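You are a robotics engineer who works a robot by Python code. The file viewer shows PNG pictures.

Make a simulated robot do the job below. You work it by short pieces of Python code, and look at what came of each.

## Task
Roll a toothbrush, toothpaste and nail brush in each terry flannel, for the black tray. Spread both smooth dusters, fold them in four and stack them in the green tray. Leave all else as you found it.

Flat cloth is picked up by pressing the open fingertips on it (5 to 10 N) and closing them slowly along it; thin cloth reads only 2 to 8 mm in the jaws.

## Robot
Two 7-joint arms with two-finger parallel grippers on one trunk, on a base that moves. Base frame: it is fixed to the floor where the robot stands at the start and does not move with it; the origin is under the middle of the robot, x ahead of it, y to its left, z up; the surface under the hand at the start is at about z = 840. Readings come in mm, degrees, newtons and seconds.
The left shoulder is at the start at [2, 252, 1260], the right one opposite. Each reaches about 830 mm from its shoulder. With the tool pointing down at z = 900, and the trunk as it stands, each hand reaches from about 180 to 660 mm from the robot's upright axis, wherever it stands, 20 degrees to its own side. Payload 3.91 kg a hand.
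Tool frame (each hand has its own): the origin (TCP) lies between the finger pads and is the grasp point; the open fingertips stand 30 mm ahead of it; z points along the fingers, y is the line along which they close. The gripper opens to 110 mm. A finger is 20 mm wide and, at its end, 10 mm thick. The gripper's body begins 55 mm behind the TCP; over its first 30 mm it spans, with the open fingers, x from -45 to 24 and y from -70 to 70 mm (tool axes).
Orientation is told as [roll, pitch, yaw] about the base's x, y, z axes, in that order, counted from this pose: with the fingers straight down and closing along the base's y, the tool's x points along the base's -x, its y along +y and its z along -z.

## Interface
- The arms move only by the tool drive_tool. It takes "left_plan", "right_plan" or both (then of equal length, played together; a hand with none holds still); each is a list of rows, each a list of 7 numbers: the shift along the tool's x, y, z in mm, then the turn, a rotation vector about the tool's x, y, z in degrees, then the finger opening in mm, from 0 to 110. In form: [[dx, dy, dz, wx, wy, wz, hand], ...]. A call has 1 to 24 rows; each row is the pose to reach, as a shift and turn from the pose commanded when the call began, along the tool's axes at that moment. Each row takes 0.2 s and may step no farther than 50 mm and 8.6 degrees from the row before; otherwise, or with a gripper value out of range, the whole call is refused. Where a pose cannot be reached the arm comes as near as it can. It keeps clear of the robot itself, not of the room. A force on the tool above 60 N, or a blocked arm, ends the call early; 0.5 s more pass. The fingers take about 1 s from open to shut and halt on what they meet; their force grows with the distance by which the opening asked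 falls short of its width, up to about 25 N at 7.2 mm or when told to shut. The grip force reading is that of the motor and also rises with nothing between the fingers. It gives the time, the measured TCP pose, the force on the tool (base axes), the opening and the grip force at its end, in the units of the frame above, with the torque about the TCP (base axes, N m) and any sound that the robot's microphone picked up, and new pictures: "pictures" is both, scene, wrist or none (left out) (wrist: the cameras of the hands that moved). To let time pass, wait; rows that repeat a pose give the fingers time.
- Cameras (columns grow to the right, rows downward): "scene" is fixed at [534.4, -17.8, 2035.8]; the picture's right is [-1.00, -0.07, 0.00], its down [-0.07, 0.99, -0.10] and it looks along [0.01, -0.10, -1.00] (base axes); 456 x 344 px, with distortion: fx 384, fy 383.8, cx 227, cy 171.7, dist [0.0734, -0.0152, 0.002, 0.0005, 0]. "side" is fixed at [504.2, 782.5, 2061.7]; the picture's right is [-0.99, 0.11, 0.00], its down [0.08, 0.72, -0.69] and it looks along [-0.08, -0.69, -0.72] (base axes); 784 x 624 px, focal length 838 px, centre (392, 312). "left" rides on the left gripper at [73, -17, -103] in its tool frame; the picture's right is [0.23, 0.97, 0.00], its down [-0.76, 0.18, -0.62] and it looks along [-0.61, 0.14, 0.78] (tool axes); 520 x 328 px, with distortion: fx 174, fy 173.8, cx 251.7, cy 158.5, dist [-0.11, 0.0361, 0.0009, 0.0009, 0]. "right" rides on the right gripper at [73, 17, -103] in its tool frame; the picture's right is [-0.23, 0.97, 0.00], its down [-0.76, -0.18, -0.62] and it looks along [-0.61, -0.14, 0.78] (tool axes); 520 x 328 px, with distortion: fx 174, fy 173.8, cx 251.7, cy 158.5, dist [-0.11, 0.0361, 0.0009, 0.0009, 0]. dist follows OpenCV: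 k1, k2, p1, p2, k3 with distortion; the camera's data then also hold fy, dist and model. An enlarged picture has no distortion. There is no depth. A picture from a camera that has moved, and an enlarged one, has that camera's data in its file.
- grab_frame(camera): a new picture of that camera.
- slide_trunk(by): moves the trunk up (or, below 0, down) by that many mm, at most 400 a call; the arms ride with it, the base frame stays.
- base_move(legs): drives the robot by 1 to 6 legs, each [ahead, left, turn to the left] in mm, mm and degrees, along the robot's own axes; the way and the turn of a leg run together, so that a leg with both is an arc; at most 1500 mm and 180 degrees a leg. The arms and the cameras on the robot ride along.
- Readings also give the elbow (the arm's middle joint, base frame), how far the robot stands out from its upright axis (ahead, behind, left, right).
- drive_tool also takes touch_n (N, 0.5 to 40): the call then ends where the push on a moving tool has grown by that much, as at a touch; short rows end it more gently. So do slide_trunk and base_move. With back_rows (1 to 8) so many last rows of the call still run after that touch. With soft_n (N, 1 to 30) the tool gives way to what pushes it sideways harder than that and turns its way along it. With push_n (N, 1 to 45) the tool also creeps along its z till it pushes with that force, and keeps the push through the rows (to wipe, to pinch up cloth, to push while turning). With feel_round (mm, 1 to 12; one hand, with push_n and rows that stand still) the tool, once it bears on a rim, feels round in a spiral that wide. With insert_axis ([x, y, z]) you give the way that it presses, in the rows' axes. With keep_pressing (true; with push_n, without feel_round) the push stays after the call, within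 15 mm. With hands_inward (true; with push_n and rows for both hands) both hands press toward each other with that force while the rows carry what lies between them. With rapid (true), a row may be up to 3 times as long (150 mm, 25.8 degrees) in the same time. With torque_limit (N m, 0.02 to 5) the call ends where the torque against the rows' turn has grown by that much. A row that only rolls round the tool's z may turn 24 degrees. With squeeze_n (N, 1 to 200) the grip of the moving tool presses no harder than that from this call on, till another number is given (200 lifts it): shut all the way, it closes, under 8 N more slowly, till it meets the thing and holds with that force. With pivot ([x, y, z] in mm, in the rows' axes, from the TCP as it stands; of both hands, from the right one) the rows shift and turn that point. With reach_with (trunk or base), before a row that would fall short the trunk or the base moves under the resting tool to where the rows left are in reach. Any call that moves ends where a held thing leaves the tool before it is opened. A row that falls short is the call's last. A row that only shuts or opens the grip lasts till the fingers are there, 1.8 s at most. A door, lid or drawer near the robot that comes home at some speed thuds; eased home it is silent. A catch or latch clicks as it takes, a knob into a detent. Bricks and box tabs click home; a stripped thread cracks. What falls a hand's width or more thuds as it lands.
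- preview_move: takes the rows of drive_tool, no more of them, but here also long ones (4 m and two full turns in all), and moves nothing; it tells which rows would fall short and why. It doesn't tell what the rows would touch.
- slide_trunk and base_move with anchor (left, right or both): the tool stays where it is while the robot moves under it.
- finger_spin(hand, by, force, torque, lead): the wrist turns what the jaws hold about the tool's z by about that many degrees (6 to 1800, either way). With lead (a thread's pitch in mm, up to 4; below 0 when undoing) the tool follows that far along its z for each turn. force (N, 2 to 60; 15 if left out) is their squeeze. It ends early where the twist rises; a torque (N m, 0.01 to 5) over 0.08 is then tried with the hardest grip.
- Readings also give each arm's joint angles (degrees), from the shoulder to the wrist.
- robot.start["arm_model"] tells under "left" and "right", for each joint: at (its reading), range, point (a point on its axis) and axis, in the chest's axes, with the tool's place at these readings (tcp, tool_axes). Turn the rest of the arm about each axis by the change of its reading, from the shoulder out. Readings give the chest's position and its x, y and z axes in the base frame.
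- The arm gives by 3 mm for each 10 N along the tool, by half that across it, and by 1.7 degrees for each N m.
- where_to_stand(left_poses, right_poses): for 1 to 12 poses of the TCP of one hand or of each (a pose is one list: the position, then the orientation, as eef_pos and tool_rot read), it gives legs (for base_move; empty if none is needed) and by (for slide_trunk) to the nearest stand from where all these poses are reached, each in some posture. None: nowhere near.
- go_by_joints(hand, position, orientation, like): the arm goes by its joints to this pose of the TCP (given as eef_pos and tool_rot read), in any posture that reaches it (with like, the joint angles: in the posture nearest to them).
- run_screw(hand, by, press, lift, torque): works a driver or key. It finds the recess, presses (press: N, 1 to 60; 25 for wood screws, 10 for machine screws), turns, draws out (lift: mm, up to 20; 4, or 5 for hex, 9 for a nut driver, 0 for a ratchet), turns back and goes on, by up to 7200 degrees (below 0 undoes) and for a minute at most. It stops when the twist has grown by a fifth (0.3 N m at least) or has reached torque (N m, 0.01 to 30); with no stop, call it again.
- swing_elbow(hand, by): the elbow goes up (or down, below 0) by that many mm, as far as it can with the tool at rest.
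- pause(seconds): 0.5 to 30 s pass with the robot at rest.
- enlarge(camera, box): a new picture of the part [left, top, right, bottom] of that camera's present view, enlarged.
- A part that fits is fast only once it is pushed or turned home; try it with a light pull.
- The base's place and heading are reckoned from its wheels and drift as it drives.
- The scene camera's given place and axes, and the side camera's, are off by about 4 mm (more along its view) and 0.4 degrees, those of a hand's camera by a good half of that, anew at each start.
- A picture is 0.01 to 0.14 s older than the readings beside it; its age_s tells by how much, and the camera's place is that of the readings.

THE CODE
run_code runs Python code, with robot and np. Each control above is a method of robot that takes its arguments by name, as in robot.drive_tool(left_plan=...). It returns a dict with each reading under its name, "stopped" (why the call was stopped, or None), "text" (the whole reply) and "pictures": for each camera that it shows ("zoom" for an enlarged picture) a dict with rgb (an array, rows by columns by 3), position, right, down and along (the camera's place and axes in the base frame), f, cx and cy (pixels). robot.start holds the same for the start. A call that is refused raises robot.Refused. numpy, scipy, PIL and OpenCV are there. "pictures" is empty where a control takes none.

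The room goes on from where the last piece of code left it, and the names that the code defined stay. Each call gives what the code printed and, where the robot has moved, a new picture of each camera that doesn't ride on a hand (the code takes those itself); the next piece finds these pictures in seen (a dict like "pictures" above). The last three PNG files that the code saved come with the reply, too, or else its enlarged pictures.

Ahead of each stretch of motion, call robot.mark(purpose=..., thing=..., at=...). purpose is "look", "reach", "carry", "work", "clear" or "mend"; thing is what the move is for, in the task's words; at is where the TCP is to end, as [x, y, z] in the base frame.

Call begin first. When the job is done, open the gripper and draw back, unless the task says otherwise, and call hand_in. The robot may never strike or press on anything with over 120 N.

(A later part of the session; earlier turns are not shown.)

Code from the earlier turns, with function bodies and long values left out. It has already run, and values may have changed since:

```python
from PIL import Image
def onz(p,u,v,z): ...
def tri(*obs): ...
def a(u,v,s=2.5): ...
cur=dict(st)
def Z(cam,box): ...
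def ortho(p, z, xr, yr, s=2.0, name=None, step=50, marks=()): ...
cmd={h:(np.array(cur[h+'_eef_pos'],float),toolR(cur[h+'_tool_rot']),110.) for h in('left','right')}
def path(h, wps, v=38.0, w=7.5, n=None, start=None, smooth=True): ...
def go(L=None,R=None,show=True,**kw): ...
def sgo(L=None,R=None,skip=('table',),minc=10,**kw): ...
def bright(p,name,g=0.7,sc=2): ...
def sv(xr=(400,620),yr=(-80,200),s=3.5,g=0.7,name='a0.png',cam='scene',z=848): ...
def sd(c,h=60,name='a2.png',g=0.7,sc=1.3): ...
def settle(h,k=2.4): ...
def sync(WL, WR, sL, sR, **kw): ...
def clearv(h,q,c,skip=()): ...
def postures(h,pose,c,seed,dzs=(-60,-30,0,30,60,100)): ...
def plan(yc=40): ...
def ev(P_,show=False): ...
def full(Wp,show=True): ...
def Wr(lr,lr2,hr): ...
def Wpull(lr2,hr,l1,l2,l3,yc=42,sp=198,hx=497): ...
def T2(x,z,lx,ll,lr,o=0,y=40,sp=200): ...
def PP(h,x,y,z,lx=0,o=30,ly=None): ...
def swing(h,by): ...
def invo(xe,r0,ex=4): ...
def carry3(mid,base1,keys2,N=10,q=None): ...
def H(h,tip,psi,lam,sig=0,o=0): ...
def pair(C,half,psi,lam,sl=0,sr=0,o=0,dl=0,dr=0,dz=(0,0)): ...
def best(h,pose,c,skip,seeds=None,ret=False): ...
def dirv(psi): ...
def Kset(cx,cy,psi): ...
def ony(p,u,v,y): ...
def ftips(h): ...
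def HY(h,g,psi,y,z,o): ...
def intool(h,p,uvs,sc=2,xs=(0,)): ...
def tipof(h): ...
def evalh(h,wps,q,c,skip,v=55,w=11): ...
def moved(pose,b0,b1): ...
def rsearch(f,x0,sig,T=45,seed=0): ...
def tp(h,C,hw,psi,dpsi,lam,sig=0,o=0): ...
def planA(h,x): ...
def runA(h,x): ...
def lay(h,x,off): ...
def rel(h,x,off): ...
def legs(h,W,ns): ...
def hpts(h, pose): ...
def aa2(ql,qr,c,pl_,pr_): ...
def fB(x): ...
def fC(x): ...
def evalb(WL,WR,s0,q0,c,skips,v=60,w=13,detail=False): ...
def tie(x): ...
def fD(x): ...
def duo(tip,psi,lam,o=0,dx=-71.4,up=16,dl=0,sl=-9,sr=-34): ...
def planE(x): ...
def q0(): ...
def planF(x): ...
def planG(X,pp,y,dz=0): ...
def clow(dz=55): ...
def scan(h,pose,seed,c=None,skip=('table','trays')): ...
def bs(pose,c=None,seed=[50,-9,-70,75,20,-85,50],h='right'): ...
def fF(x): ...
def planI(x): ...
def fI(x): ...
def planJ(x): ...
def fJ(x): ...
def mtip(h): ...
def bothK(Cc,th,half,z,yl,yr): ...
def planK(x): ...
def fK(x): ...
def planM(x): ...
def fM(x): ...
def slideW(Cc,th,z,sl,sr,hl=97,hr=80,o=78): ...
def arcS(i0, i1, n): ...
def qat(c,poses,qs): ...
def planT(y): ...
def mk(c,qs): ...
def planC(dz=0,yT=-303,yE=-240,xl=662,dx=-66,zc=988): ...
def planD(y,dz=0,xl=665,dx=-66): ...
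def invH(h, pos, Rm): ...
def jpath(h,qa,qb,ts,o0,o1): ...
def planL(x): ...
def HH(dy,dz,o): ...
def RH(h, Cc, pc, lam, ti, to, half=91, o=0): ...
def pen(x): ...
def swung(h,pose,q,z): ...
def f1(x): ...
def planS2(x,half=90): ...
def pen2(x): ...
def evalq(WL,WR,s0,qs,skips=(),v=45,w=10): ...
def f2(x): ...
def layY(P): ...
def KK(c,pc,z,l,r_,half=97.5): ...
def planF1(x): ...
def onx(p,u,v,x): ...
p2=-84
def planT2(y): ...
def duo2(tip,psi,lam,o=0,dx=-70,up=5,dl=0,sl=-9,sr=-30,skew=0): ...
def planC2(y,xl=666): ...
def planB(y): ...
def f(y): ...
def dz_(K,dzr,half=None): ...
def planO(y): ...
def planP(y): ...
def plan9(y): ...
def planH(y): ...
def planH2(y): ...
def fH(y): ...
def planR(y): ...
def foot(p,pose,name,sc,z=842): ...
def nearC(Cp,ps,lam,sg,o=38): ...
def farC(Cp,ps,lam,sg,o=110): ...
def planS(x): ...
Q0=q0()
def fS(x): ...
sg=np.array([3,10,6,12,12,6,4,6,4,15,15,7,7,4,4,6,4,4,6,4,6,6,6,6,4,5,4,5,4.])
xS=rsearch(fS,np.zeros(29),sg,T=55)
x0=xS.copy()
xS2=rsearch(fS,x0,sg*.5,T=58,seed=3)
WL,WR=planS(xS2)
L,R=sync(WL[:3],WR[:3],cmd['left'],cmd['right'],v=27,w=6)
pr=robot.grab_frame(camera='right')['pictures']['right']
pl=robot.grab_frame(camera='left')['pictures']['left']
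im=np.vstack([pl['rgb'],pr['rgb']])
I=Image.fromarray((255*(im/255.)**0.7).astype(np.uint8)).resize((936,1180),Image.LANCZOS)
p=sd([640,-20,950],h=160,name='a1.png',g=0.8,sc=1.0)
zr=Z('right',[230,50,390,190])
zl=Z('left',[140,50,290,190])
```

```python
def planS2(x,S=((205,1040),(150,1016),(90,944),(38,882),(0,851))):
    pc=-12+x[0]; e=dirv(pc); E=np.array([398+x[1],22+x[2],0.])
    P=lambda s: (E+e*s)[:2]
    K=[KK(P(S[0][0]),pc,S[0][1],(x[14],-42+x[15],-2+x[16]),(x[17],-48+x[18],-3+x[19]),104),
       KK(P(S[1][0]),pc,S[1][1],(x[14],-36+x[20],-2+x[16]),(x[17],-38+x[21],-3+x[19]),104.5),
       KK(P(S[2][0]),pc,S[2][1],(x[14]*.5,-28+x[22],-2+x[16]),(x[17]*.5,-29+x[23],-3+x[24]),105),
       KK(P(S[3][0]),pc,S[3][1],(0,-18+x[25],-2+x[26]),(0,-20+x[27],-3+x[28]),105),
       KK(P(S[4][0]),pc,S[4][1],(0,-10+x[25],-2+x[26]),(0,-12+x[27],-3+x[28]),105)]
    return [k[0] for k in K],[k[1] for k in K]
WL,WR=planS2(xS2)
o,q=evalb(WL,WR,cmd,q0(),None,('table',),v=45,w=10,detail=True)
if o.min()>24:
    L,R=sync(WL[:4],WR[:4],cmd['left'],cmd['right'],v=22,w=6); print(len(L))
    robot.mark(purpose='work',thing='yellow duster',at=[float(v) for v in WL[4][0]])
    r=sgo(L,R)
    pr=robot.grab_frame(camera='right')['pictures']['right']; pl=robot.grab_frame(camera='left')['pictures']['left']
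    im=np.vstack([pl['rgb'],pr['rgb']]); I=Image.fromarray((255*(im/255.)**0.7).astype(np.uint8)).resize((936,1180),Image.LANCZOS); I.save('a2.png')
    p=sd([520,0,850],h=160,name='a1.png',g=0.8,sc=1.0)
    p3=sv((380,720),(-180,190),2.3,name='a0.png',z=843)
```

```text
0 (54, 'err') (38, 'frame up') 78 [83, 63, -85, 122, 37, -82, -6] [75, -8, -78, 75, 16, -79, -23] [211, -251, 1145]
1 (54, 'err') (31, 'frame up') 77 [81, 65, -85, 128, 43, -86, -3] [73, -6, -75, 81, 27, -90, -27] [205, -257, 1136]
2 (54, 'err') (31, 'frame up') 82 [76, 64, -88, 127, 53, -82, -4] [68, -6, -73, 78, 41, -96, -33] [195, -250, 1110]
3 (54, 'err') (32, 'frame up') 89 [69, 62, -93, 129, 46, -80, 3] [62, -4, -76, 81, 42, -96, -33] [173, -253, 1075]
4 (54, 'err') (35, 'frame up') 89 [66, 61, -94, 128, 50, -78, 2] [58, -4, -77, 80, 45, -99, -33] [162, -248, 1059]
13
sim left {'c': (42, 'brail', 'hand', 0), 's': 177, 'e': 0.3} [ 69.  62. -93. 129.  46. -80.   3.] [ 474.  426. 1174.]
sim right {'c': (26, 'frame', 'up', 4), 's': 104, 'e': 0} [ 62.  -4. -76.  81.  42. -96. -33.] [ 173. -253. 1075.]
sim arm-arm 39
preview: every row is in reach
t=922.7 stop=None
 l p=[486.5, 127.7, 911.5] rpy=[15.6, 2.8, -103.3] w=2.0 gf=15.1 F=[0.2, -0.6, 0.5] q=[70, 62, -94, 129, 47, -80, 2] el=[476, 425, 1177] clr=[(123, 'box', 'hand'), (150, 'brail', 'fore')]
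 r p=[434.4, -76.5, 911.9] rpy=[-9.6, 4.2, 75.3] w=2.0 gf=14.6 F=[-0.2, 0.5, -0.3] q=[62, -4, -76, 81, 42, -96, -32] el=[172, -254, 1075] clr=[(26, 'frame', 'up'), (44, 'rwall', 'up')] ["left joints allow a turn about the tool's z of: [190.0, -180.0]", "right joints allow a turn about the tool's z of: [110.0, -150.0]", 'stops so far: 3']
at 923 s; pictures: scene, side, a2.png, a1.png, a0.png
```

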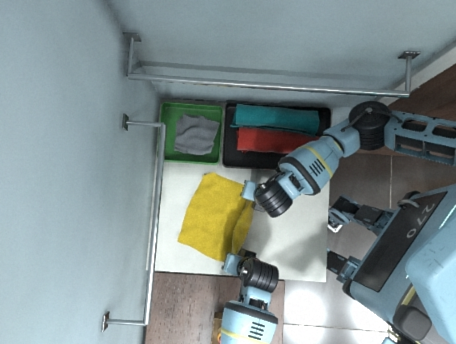

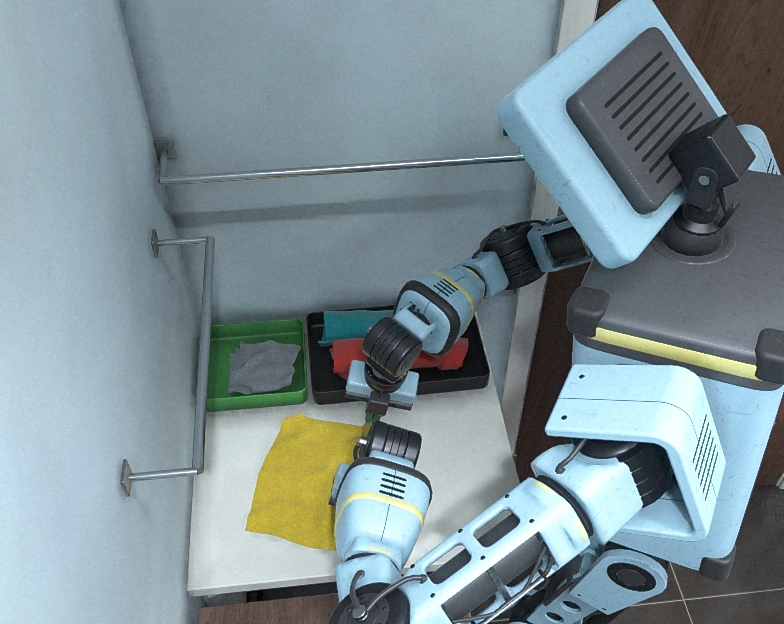

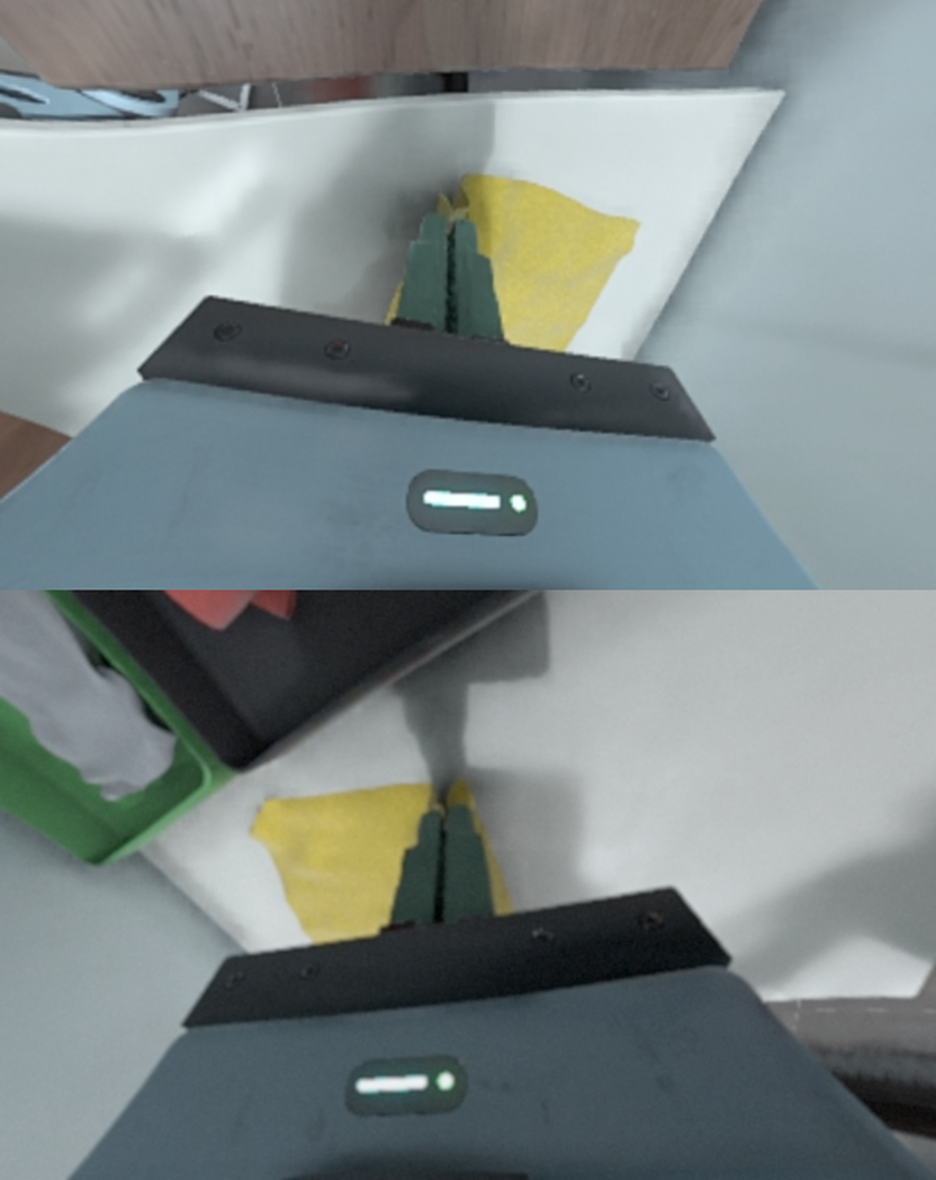

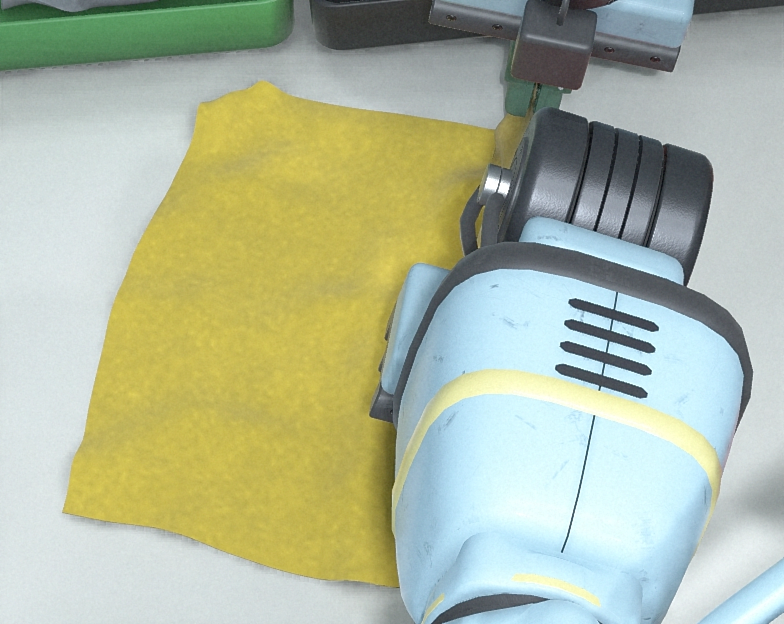

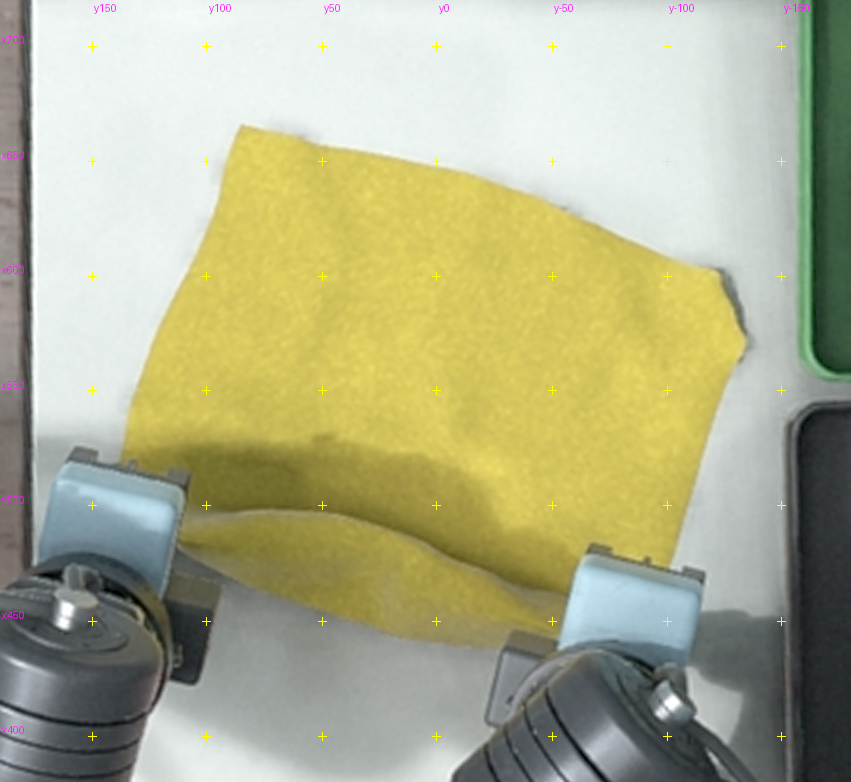

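```python
pcS=-13.9; eS=dirv(pcS); ES=np.array([432.6,34,0.])
def KS(s,z,ll,lr,o=0,half=105,sl=-2,sr=3):
    l,r_=KK((ES+eS*s)[:2],pcS,z,(0,ll,sl),(0,lr,sr),half); return (l[0],l[1],o),(r_[0],r_[1],o)
K=[KS(2,870,-9,-5),KS(-1,848,-7,-5),KS(-24,845,-7,-5,38),KS(-24,875,-7,-3,40)]
WL=[k[0] for k in K]; WR=[k[1] for k in K]
o,q=evalb(WL,WR,cmd,q0(),None,('table',),v=45,w=10,detail=True)
if o.min()>18:
    L,R=sync(WL[:2],WR[:2],cmd['left'],cmd['right'],v=14,w=5); print(len(L))
    robot.mark(purpose='work',thing='yellow duster',at=[float(v) for v in WL[1][0]])
    r=sgo(L,R)
    zr=Z('right',[130,50,370,200]); bright(zr,'a2.png',0.7,1.7)
    zl=Z('left',[150,50,390,200]); bright(zl,'a1.png',0.8,1.7)
    p3=sv((360,700),(-180,190),2.3,name='a0.png',z=843)
```

```text
0 (53, 'jl') (26, 'frame up') 95 [68, 63, -94, 130, 51, -79, 3] [59, -2, -76, 85, 44, -99, -31] [160, -259, 1061]
1 (54, 'err') (29, 'frame up') 95 [67, 62, -95, 127, 51, -76, 2] [57, -2, -78, 84, 43, -96, -31] [154, -256, 1053]
2 (51, 'err') (22, 'frame up') 95 [65, 62, -96, 131, 48, -77, 5] [56, 0, -79, 89, 42, -98, -28] [143, -263, 1044]
3 (38, 'jl') (22, 'frame up') 95 [68, 63, -95, 134, 52, -80, 5] [58, 0, -76, 90, 46, -102, -28] [152, -263, 1055]
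5
sim left {'c': (97, 'box', 'hand', 4), 's': 168, 'e': 0.2} [ 67.  62. -95. 127.  51. -76.   2.] [ 472.  424. 1164.]
sim right {'c': (21, 'frame', 'up', 2), 's': 100, 'e': 0.2} [ 57.  -2. -78.  84.  43. -96. -31.] [ 154. -256. 1053.]
sim arm-arm 53
preview: every row is in reach
t=924.2 stop=None
 l p=[452.5, 137.2, 879.1] rpy=[6.6, 2.5, -103.7] w=2.0 gf=14.9 F=[0.0, -0.1, 0.2] q=[66, 62, -94, 127, 52, -77, 1] el=[472, 425, 1164] clr=[(99, 'box', 'hand'), (135, 'counter', 'hand')]
 r p=[398.1, -66.8, 878.0] rpy=[-5.2, 2.8, 75.7] w=2.0 gf=15.1 F=[-0.8, 0.2, 0.2] q=[57, -1, -78, 84, 43, -96, -31] el=[153, -257, 1052] clr=[(23, 'frame', 'up'), (41, 'rwall', 'up')] ["left joints allow a turn about the tool's z of: [190.0, -180.0]", "right joints allow a turn about the tool's z of: [120.0, -160.0]", 'stops so far: 3']
at 924 s; pictures: scene, side, a2.png, a1.png, a0.png
```

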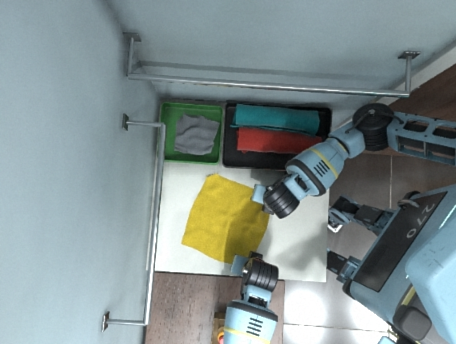

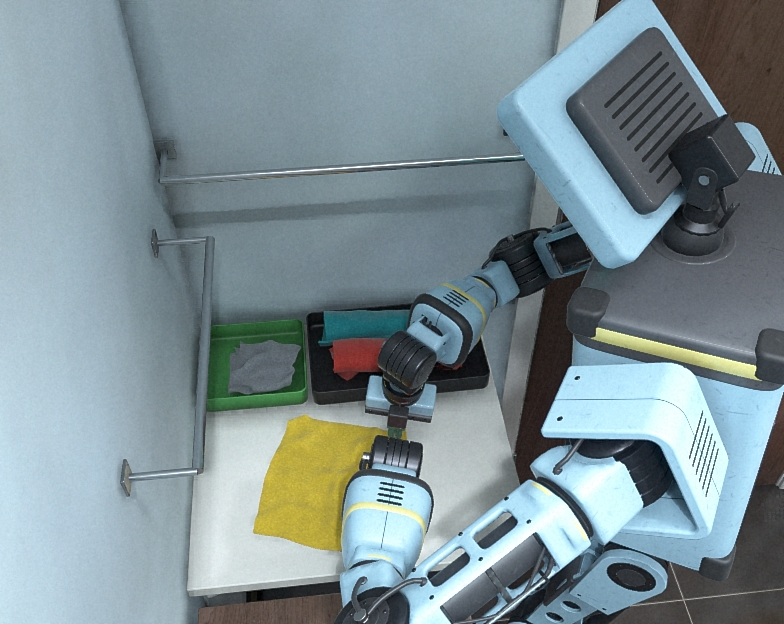

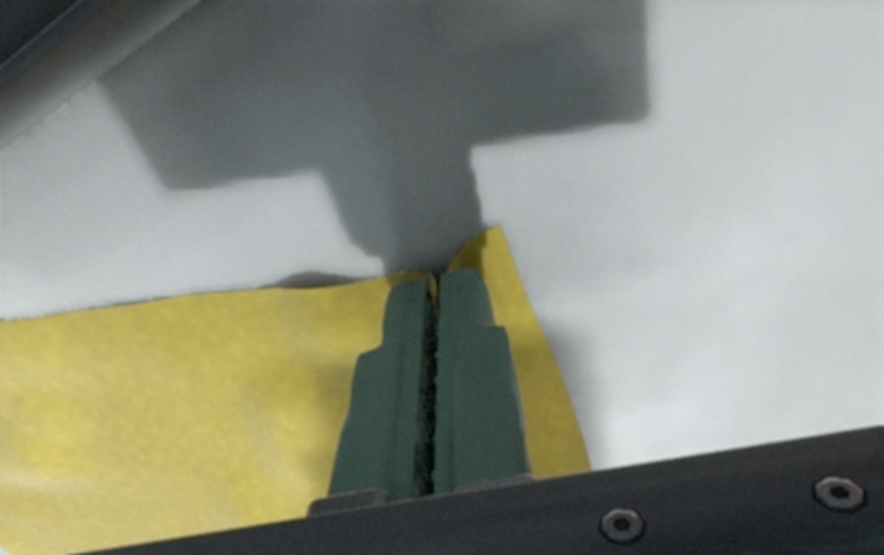

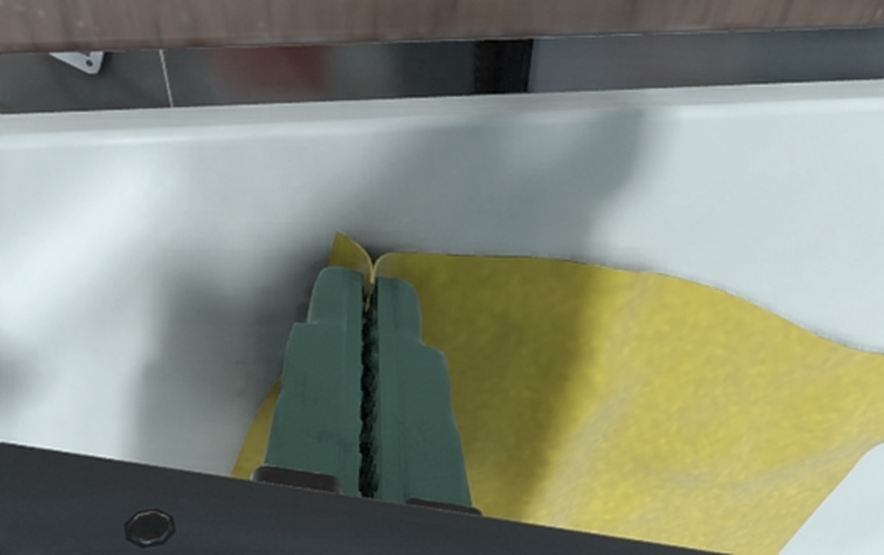

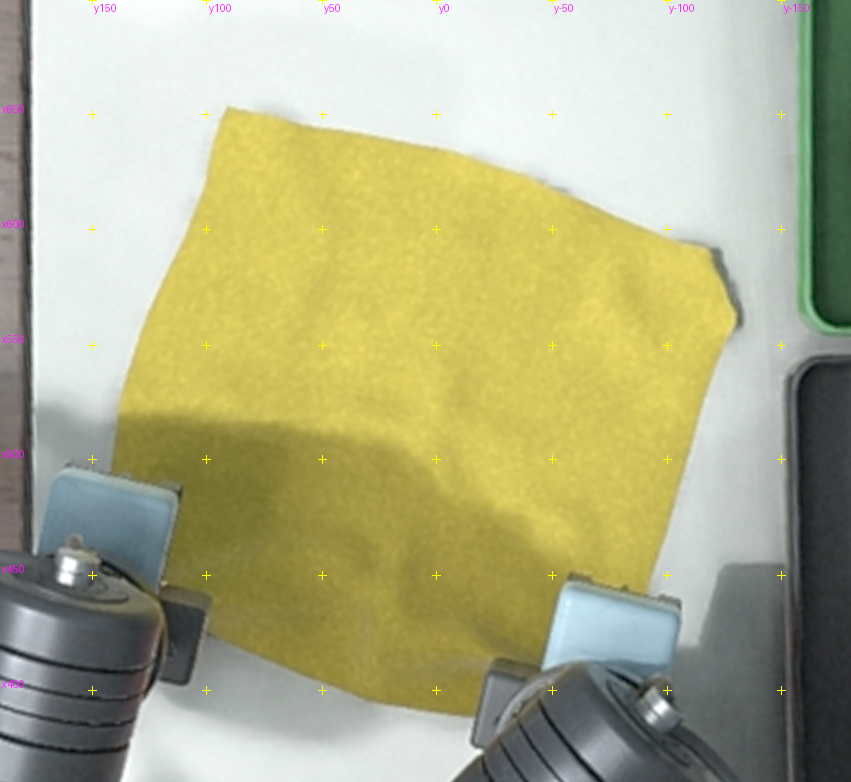

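```python
k0=KS(-1,845,-7,-5); k1=KS(-19,845,-7,-5,34)
L=[k0[0]]*3+path('left',[k1[0]],n=4,start=k0[0])+[k1[0]]; R=[k0[1]]*3+path('right',[k1[1]],n=4,start=k0[1])+[k1[1]]
robot.mark(purpose='work',thing='yellow duster',at=[float(v) for v in k1[0][0]])
r=go(L,R,push_n=3); settle('left'); settle('right'); print(mtip('left'),mtip('right'))
zr=Z('right',[130,50,370,200]); bright(zr,'a2.png',0.7,1.7)
zl=Z('left',[150,50,390,200]); bright(zl,'a1.png',0.8,1.7)
p3=sv((340,680),(-180,190),2.3,name='a0.png',z=843)
```

```text
t=926.3 stop=None
 l p=[435.4, 141.7, 873.5] rpy=[6.7, 2.3, -103.6] w=33.8 gf=0.1 F=[0.6, -1.1, 3.9] q=[64, 62, -95, 130, 49, -78, 4] el=[469, 427, 1159] clr=[(91, 'box', 'hand'), (128, 'counter', 'hand')]
 r p=[381.5, -62.7, 874.3] rpy=[-5.4, 3.0, 75.6] w=33.2 gf=0.0 F=[0.9, 0.6, 4.8] q=[56, 0, -78, 88, 42, -97, -29] el=[144, -262, 1044] clr=[(19, 'frame', 'up'), (37, 'rwall', 'up')] ["left joints allow a turn about the tool's z of: [190.0, -230.0]", "right joints allow a turn about the tool's z of: [110.0, -160.0]", 'stops so far: 3']
[439.08314904 142.03917833 843.72888361] [383.84582202 -64.9161162  844.47407255]
at 926 s; pictures: scene, side, a2.png, a1.png, a0.png
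```

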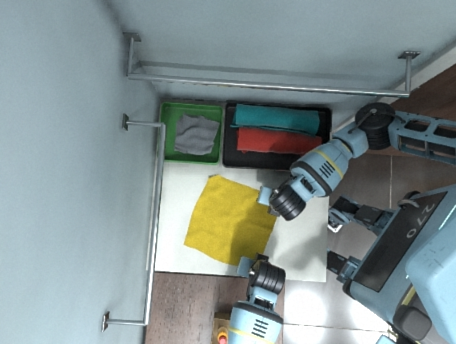

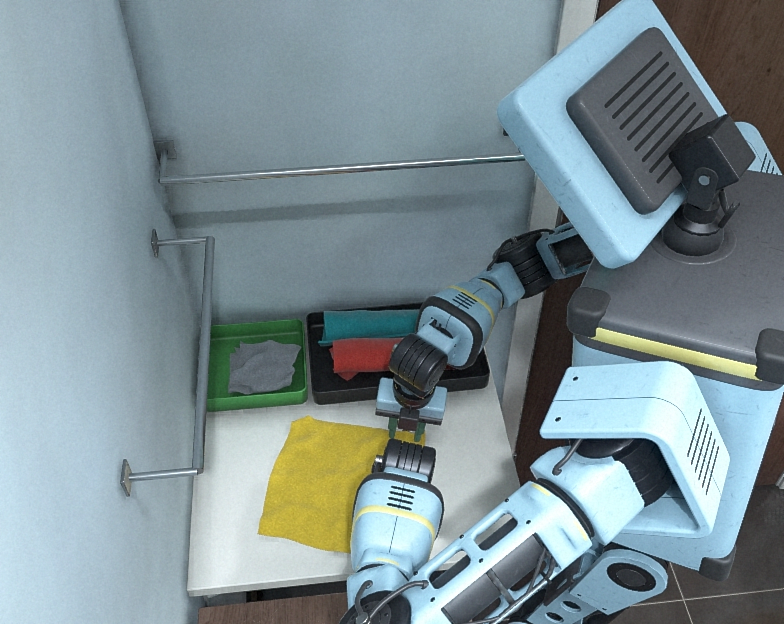

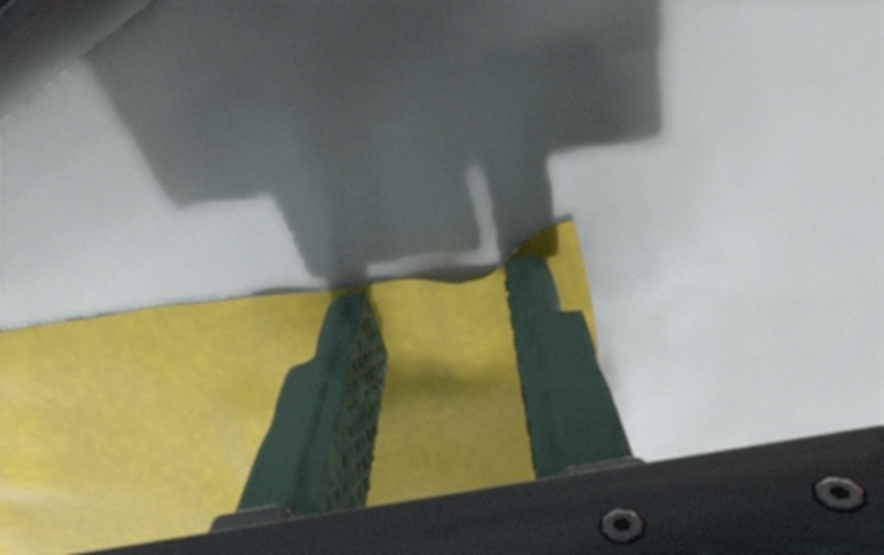

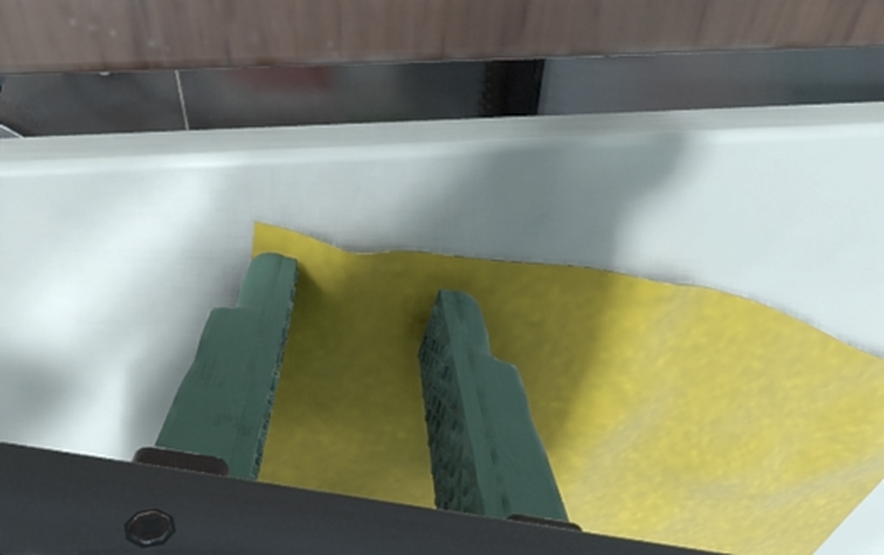

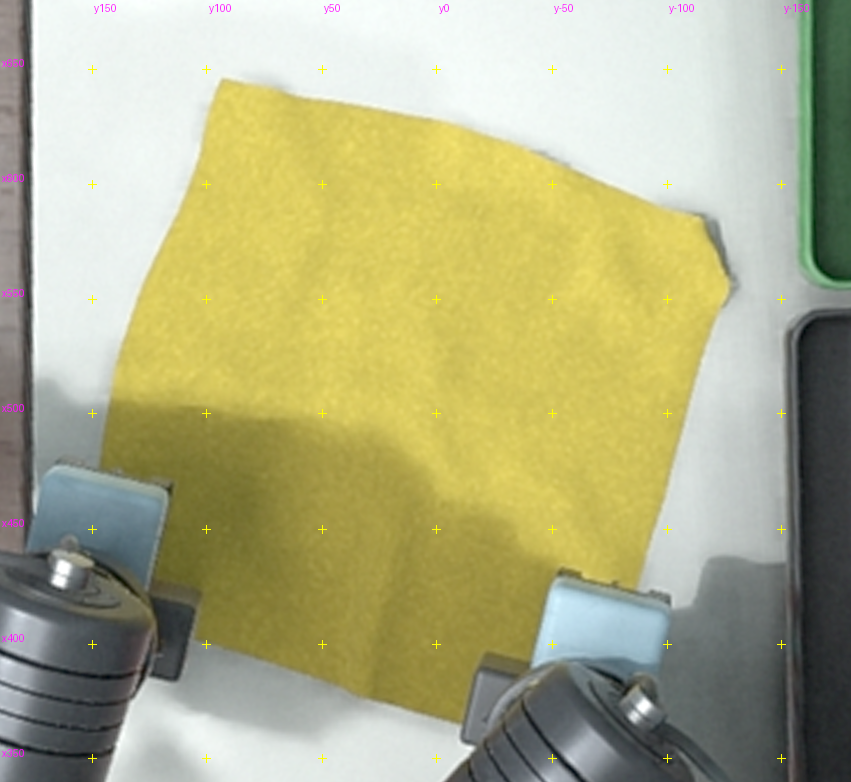

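```python
NL=onz(zl,*a(255,222,1.7),842); NR=onz(zr,*a(574,216,1.7),842); print(NL,NR)
p=sd([565,-118,845],h=42,name='a1.png',g=1.0,sc=1.1)
zr=Z('right',[95,105,215,195]); bright(zr,'a2.png',0.8,1.7)
pl=robot.grab_frame(camera='left')['pictures']['left']
zl=Z('left',[290,80,420,180]); bright(zl,'a0.png',0.9,1.5)
```

```text
[414.73785871 165.52626365 842.        ] [347.88231144 -73.33113706 842.        ]
at 926 s; pictures: a1.png, a2.png, a0.png
```

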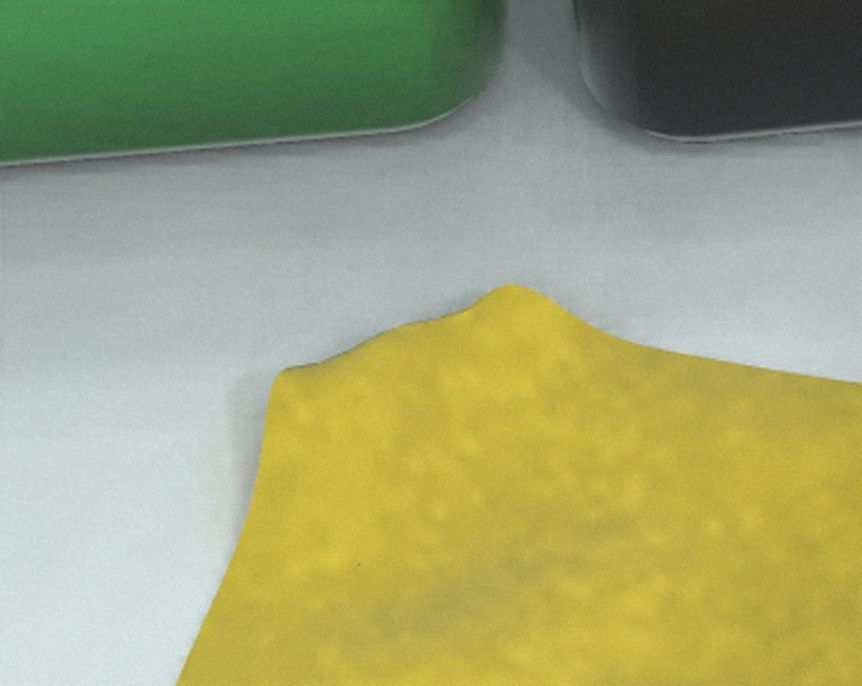

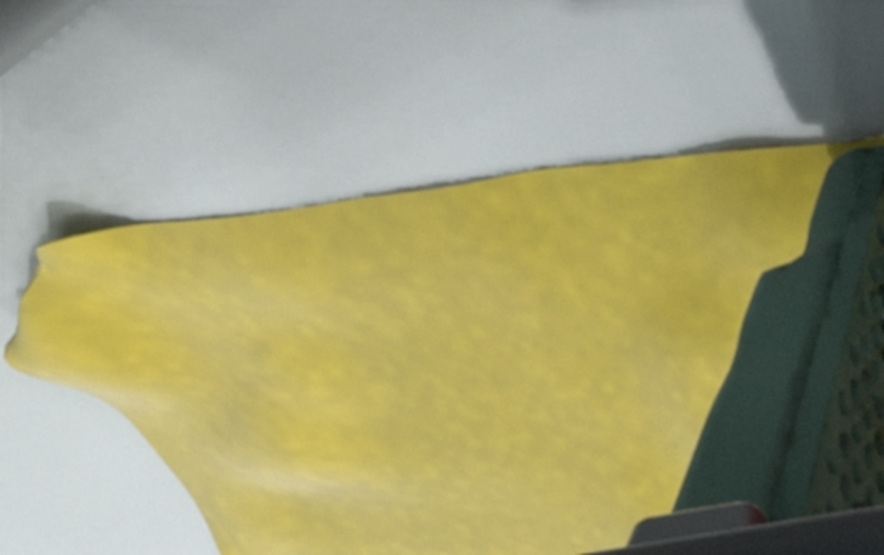

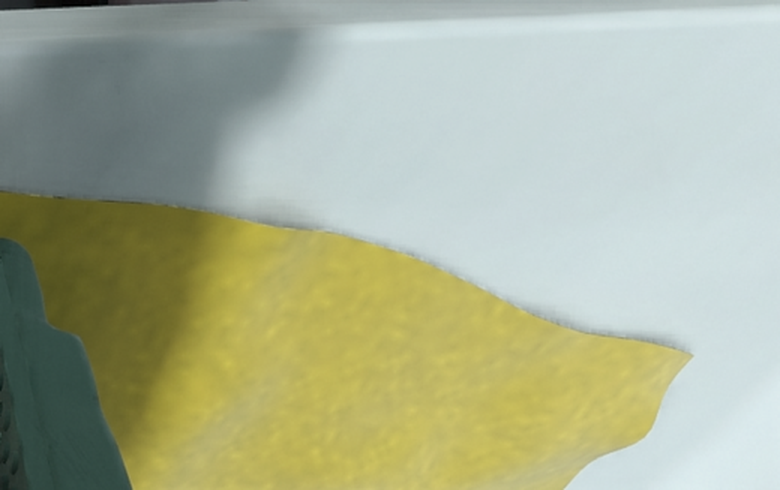

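```python
im=ortho(p3,842,(340,680),(-180,190),1.0)
m=((im[...,0].astype(int)-im[...,2])>45).astype(np.uint8)
def edge_y(x,side):
    row=m[int(680-x)]; idx=np.where(row)[0]; return 190-(idx[0] if side>0 else idx[-1]+1)
for x in (490,510,530,550,570,600,630): print(x,edge_y(x,1),end=' | ')
print()
for x in (440,460,480,500,530,550): print(x,edge_y(x,-1),end=' | ')
print()
gL=np.array([526.5,119.5,0]); gR=np.array([466,-86.5,0]); pcM=-16.5
def planF1b(x):
    hf=105
    K=[KK((499+x[21],15+x[22]),-16,905,(0,-4,-3),(x[23],-4+x[24],-3+x[25]),hf),
       KK((525+x[0],10+x[1]),-11+x[2],966,(x[3],-16+x[4],-3+x[5]),(x[6],-22+x[7],-3+x[8]),hf),
       KK((578,2+x[27]),-4,964,(x[9],-30+x[10],-3+x[11]),(x[12],-38+x[13],-2+x[14]),hf),
       KK((563,3+x[27]),-4,942,(x[9],-30+x[10],-3+x[11]),(x[12],-36+x[13],-2+x[14]),hf),
       KK((520,6+x[27]),-4,923,(x[9],-28+x[15],-3+x[11]),(x[12],-30+x[16],-2+x[14]),hf),
       KK((472,9+x[27]),-4,872,(x[17],-26,-4+x[18]),(x[19],-24+x[26],-2+x[20]),hf),
       KK((446,11+x[27]),-4,853,(x[17],-25,-4+x[18]),(x[19],-23+x[26],-2+x[20]),hf)]
    A0=[(H('left',[441,141,866],-14,-6,-2,38),H('right',[386,-65,866],-14,-4,3,38)),(H('left',gL+[-12,4,872],pcM,0,-3,44),H('right',gR+[-12,4,872],pcM,0,-1,44)),(H('left',gL+[0,0,845],pcM,0,-3,44),H('right',gR+[0,0,845],pcM,0,-2,44))]
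    K=A0+K
    return [k[0] for k in K],[k[1] for k in K]
Q0=q0()
o,q=evalb(*planF1b(np.zeros(28)),cmd,Q0,None,('table',),v=45,w=10,detail=True)
```

```text
490 144 | 510 142 | 530 137 | 550 131 | 570 122 | 600 108 | 630 100 | 
440 -92 | 460 -98 | 480 -104 | 500 -109 | 530 -118 | 550 -127 | 
0 (48, 'jl') (23, 'frame up') 96 [67, 63, -94, 131, 53, -79, 3] [57, -1, -77, 89, 44, -100, -29] [151, -262, 1053]
1 (54, 'err') (33, 'frame up') 102 [73, 59, -91, 114, 68, -78, -16] [62, -7, -71, 67, 50, -95, -40] [184, -238, 1083]
2 (54, 'err') (36, 'j2') 113 [71, 57, -92, 109, 67, -75, -18] [62, -9, -71, 60, 49, -89, -44] [186, -227, 1081]
3 (54, 'err') (33, 'frame up') 114 [76, 60, -89, 117, 68, -81, -14] [64, -5, -69, 72, 50, -95, -39] [184, -252, 1091]
4 (54, 'err') (7, 'frame up') 115 [81, 63, -87, 126, 61, -87, -3] [68, -1, -70, 85, 42, -89, -38] [182, -278, 1106]
5 (54, 'err') (6, 'frame up') 112 [79, 60, -89, 125, 44, -89, 7] [67, -1, -73, 79, 32, -71, -45] [180, -279, 1103]
6 (54, 'err') (4, 'frame up') 111 [76, 60, -91, 126, 41, -88, 10] [65, 0, -74, 81, 32, -71, -44] [172, -281, 1093]
7 (52, 'jl') (-7, 'frame up') 110 [73, 58, -93, 131, 39, -91, 16] [63, 3, -75, 87, 35, -77, -43] [158, -292, 1082]
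8 (50, 'jl') (-13, 'frame up') 106 [67, 54, -97, 131, 32, -92, 23] [59, 6, -77, 90, 35, -79, -41] [135, -298, 1058]
9 (48, 'jl') (-19, 'frame up') 106 [64, 52, -99, 132, 30, -93, 26] [56, 9, -79, 94, 33, -79, -39] [119, -304, 1046]
at 926 s; pictures: none, as the robot has not moved
```

```python
print('p2',p2)
for xr_,yr_ in [(434,4),(440,25),(445,40),(460,25),(460,40)]:
    out=[]
    for ps in (-80,-94):
        for sg_ in (-24,-32):
            t=max(scan('right',H('right',[xr_,yr_,846],ps,0,sg_,70),[62,-10,-88,94,26,-94,79],None,skip=('table',)),key=lambda t:t[0]); out.append((t[0],t[3][1],t[4][2]))
    print(xr_,yr_,out)
wF=np.array([.001,.002,.01,.02,.004,.03,.02,.004,.03,.02,.004,.03,.02,.004,.03,.004,.004,.02,.03,.02,.03,.02,.02,.02,.004,.03,.004,.004,.004,.02])
def planF1c(x):
    hf=105; dx=x[28]; pe=-4+x[29]
    K=[KK((499+x[21],15+x[22]),-16,905,(0,-4,-3),(x[23],-4+x[24],-3+x[25]),hf),
       KK((525+x[0],10+x[1]),-11+x[2],966,(x[3],-16+x[4],-3+x[5]),(x[6],-22+x[7],-3+x[8]),hf)]
    E=np.array([446+dx,11+x[27],0]); P=lambda s:(E+dirv(pe)*s)[:2]
    K+=[KK(P(132),pe,964,(x[9],-30+x[10],-3+x[11]),(x[12],-38+x[13],-2+x[14]),hf),
       KK(P(117),pe,942,(x[9],-30+x[10],-3+x[11]),(x[12],-36+x[13],-2+x[14]),hf),
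       KK(P(74),pe,923,(x[9],-28+x[15],-3+x[11]),(x[12],-30+x[16],-2+x[14]),hf),
       KK(P(26),pe,872,(x[17],-26,-4+x[18]),(x[19],-24+x[26],-2+x[20]),hf),
       KK(P(0),pe,853,(x[17],-25,-4+x[18]),(x[19],-23+x[26],-2+x[20]),hf),
       KK(P(-18),pe,855,(x[17],-22,-4+x[18]),(x[19],-20+x[26],-2+x[20]),hf)]
    return [k[0] for k in K],[k[1] for k in K]
WLa,WRa=planF1b(np.zeros(28)); _,qP=evalb(WLa[:3],WRa[:3],cmd,Q0,None,('table',),v=45,w=10); sP={'left':WLa[2],'right':WRa[2]}
def fF(x):
    o,q=evalb(*planF1c(x),sP,qP,None,('table',),v=80,w=18)
    m=np.minimum(o,26)
    return m.min()+0.1*m.mean()-(wF*x**2).sum()
x0=np.zeros(30); x0[27]=18; x0[28]=10; x0[1]=18; x0[14]=4; x0[20]=4; x0[8]=4; x0[26]=4
sgF=np.array([10,10,3,4,5,3,4,5,3,4,5,3,4,5,3,5,5,4,3,4,3,4,4,3,4,3,4,6,8,3.])
xF2=rsearch(fF,x0,sgF,T=50); print(xF2.round(1))
o,q=evalb(*planF1c(xF2),sP,qP,None,('table',),v=45,w=10,detail=True)
```

```text
p2 -84
434 4 [(61, -4, 1007), (59, -1, 991), (58, -5, 1033), (60, -3, 1008)]
440 25 [(56, -6, 1043), (61, -3, 1007), (39, -9, 1074), (54, -6, 1037)]
445 40 [(41, -8, 1073), (60, -5, 1026), (23, -11, 1065), (38, -9, 1038)]
460 25 [(44, -8, 1078), (61, -5, 1021), (26, -11, 1079), (42, -8, 1042)]
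460 40 [(32, -10, 1067), (52, -6, 1059), (13, -13, 1079), (28, -10, 1062)]
evals 374 score 22.8
[ 7.5  4.5 -0.  -1.3  6.7 -0.3  3.7  4.2  4.4  2.1  0.6  0.7 -1.8  0.7
  2.8  0.3  4.7 -0.1  0.8 -4.4  2.   3.9  0.9 -0.6 -1.4 -1.4 15.6 17.1
 16.2 -0.2]
0 (54, 'err') (31, 'frame up') 116 [76, 60, -89, 116, 68, -81, -15] [64, -5, -69, 73, 49, -93, -38] [182, -254, 1089]
1 (54, 'err') (28, 'frame up') 104 [81, 63, -86, 120, 69, -86, -11] [71, -6, -71, 77, 44, -92, -43] [199, -258, 1122]
2 (54, 'err') (30, 'frame up') 96 [79, 63, -89, 123, 46, -86, 5] [69, -7, -75, 72, 30, -72, -41] [199, -249, 1115]
3 (54, 'err') (34, 'frame up') 95 [76, 63, -91, 124, 42, -86, 8] [67, -6, -76, 74, 30, -73, -40] [192, -252, 1104]
4 (54, 'err') (28, 'frame up') 94 [73, 62, -92, 129, 40, -88, 14] [66, -5, -75, 77, 37, -81, -42] [186, -257, 1098]
5 (50, 'jl') (35, 'frame up') 99 [67, 59, -97, 131, 32, -88, 20] [63, -7, -74, 70, 46, -88, -44] [184, -242, 1086]
6 (47, 'jl') (34, 'frame up') 109 [64, 57, -99, 132, 29, -88, 23] [61, -4, -76, 75, 45, -89, -42] [170, -251, 1070]
7 (40, 'jl') (29, 'frame up') 110 [64, 57, -99, 134, 32, -89, 24] [60, -3, -76, 77, 47, -92, -41] [166, -256, 1067]
at 926 s; pictures: none, as the robot has not moved
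```

```python
gL=np.array([528,122.5,0]); gR=np.array([468,-86,0])
WL=[H('left',[441,141.5,864],-14,-6,-2,38),H('left',gL+[-14,4,874],pcM,0,-3,44),H('left',gL+[0,0,862],pcM,0,-3,44)]
WR=[H('right',[386,-65,864],-14,-4,3,38),H('right',gR+[-14,4,874],pcM,0,-1,44),H('right',gR+[0,0,862],pcM,0,-2,44)]
L=legs('left',WL,[1,3,1]); R=legs('right',WR,[1,3,1])
robot.mark(purpose='reach',thing='yellow duster',at=[float(v) for v in gL+[0,0,871]])
r=sgo(L,R)
pr=robot.grab_frame(camera='right')['pictures']['right']; pl=robot.grab_frame(camera='left')['pictures']['left']
zr=Z('right',[20,30,500,260]); bright(zr,'a2.png',0.7,2)
zl=Z('left',[20,30,500,260]); bright(zl,'a1.png',0.8,2)
foot(zl,H('left',gL+[0,0,842],pcM,0,-3,44),'a1.png',2); foot(zr,H('right',gR+[0,0,842],pcM,0,-2,44),'a2.png',2)
p3=sv((330,680),(-180,190),2.3,name='a0.png',z=843)
```

```text
sim left {'c': (100, 'brail', 'fore', 4), 's': 161, 'e': 0} [ 72.  58. -91. 111.  68. -77. -18.] [ 486.  403. 1175.]
sim right {'c': (19, 'frame', 'up', 0), 's': 97, 'e': 0} [ 63.  -9. -70.  61.  50. -91. -43.] [ 189. -230. 1086.]
sim arm-arm 59
preview: every row is in reach
t=927.7 stop=None
 l p=[527.6, 120.7, 892.3] rpy=[-0.1, 2.9, -106.5] w=43.5 gf=0.1 F=[0.0, 0.3, 0.6] q=[71, 58, -89, 110, 68, -78, -19] el=[485, 403, 1173] clr=[(100, 'brail', 'fore'), (125, 'box', 'hand')]
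 r p=[468.3, -87.1, 892.8] rpy=[0.2, -2.0, 73.7] w=44.2 gf=0.1 F=[-0.4, 0.6, 0.4] q=[63, -9, -70, 61, 50, -92, -44] el=[190, -228, 1087] clr=[(52, 'frame', 'up'), (70, 'rwall', 'up')] ["left joints allow a turn about the tool's z of: [150.0, -190.0]", "right joints allow a turn about the tool's z of: [110.0, -130.0]", 'stops so far: 3']
at 928 s; pictures: scene, side, a1.png, a2.png, a0.png
```

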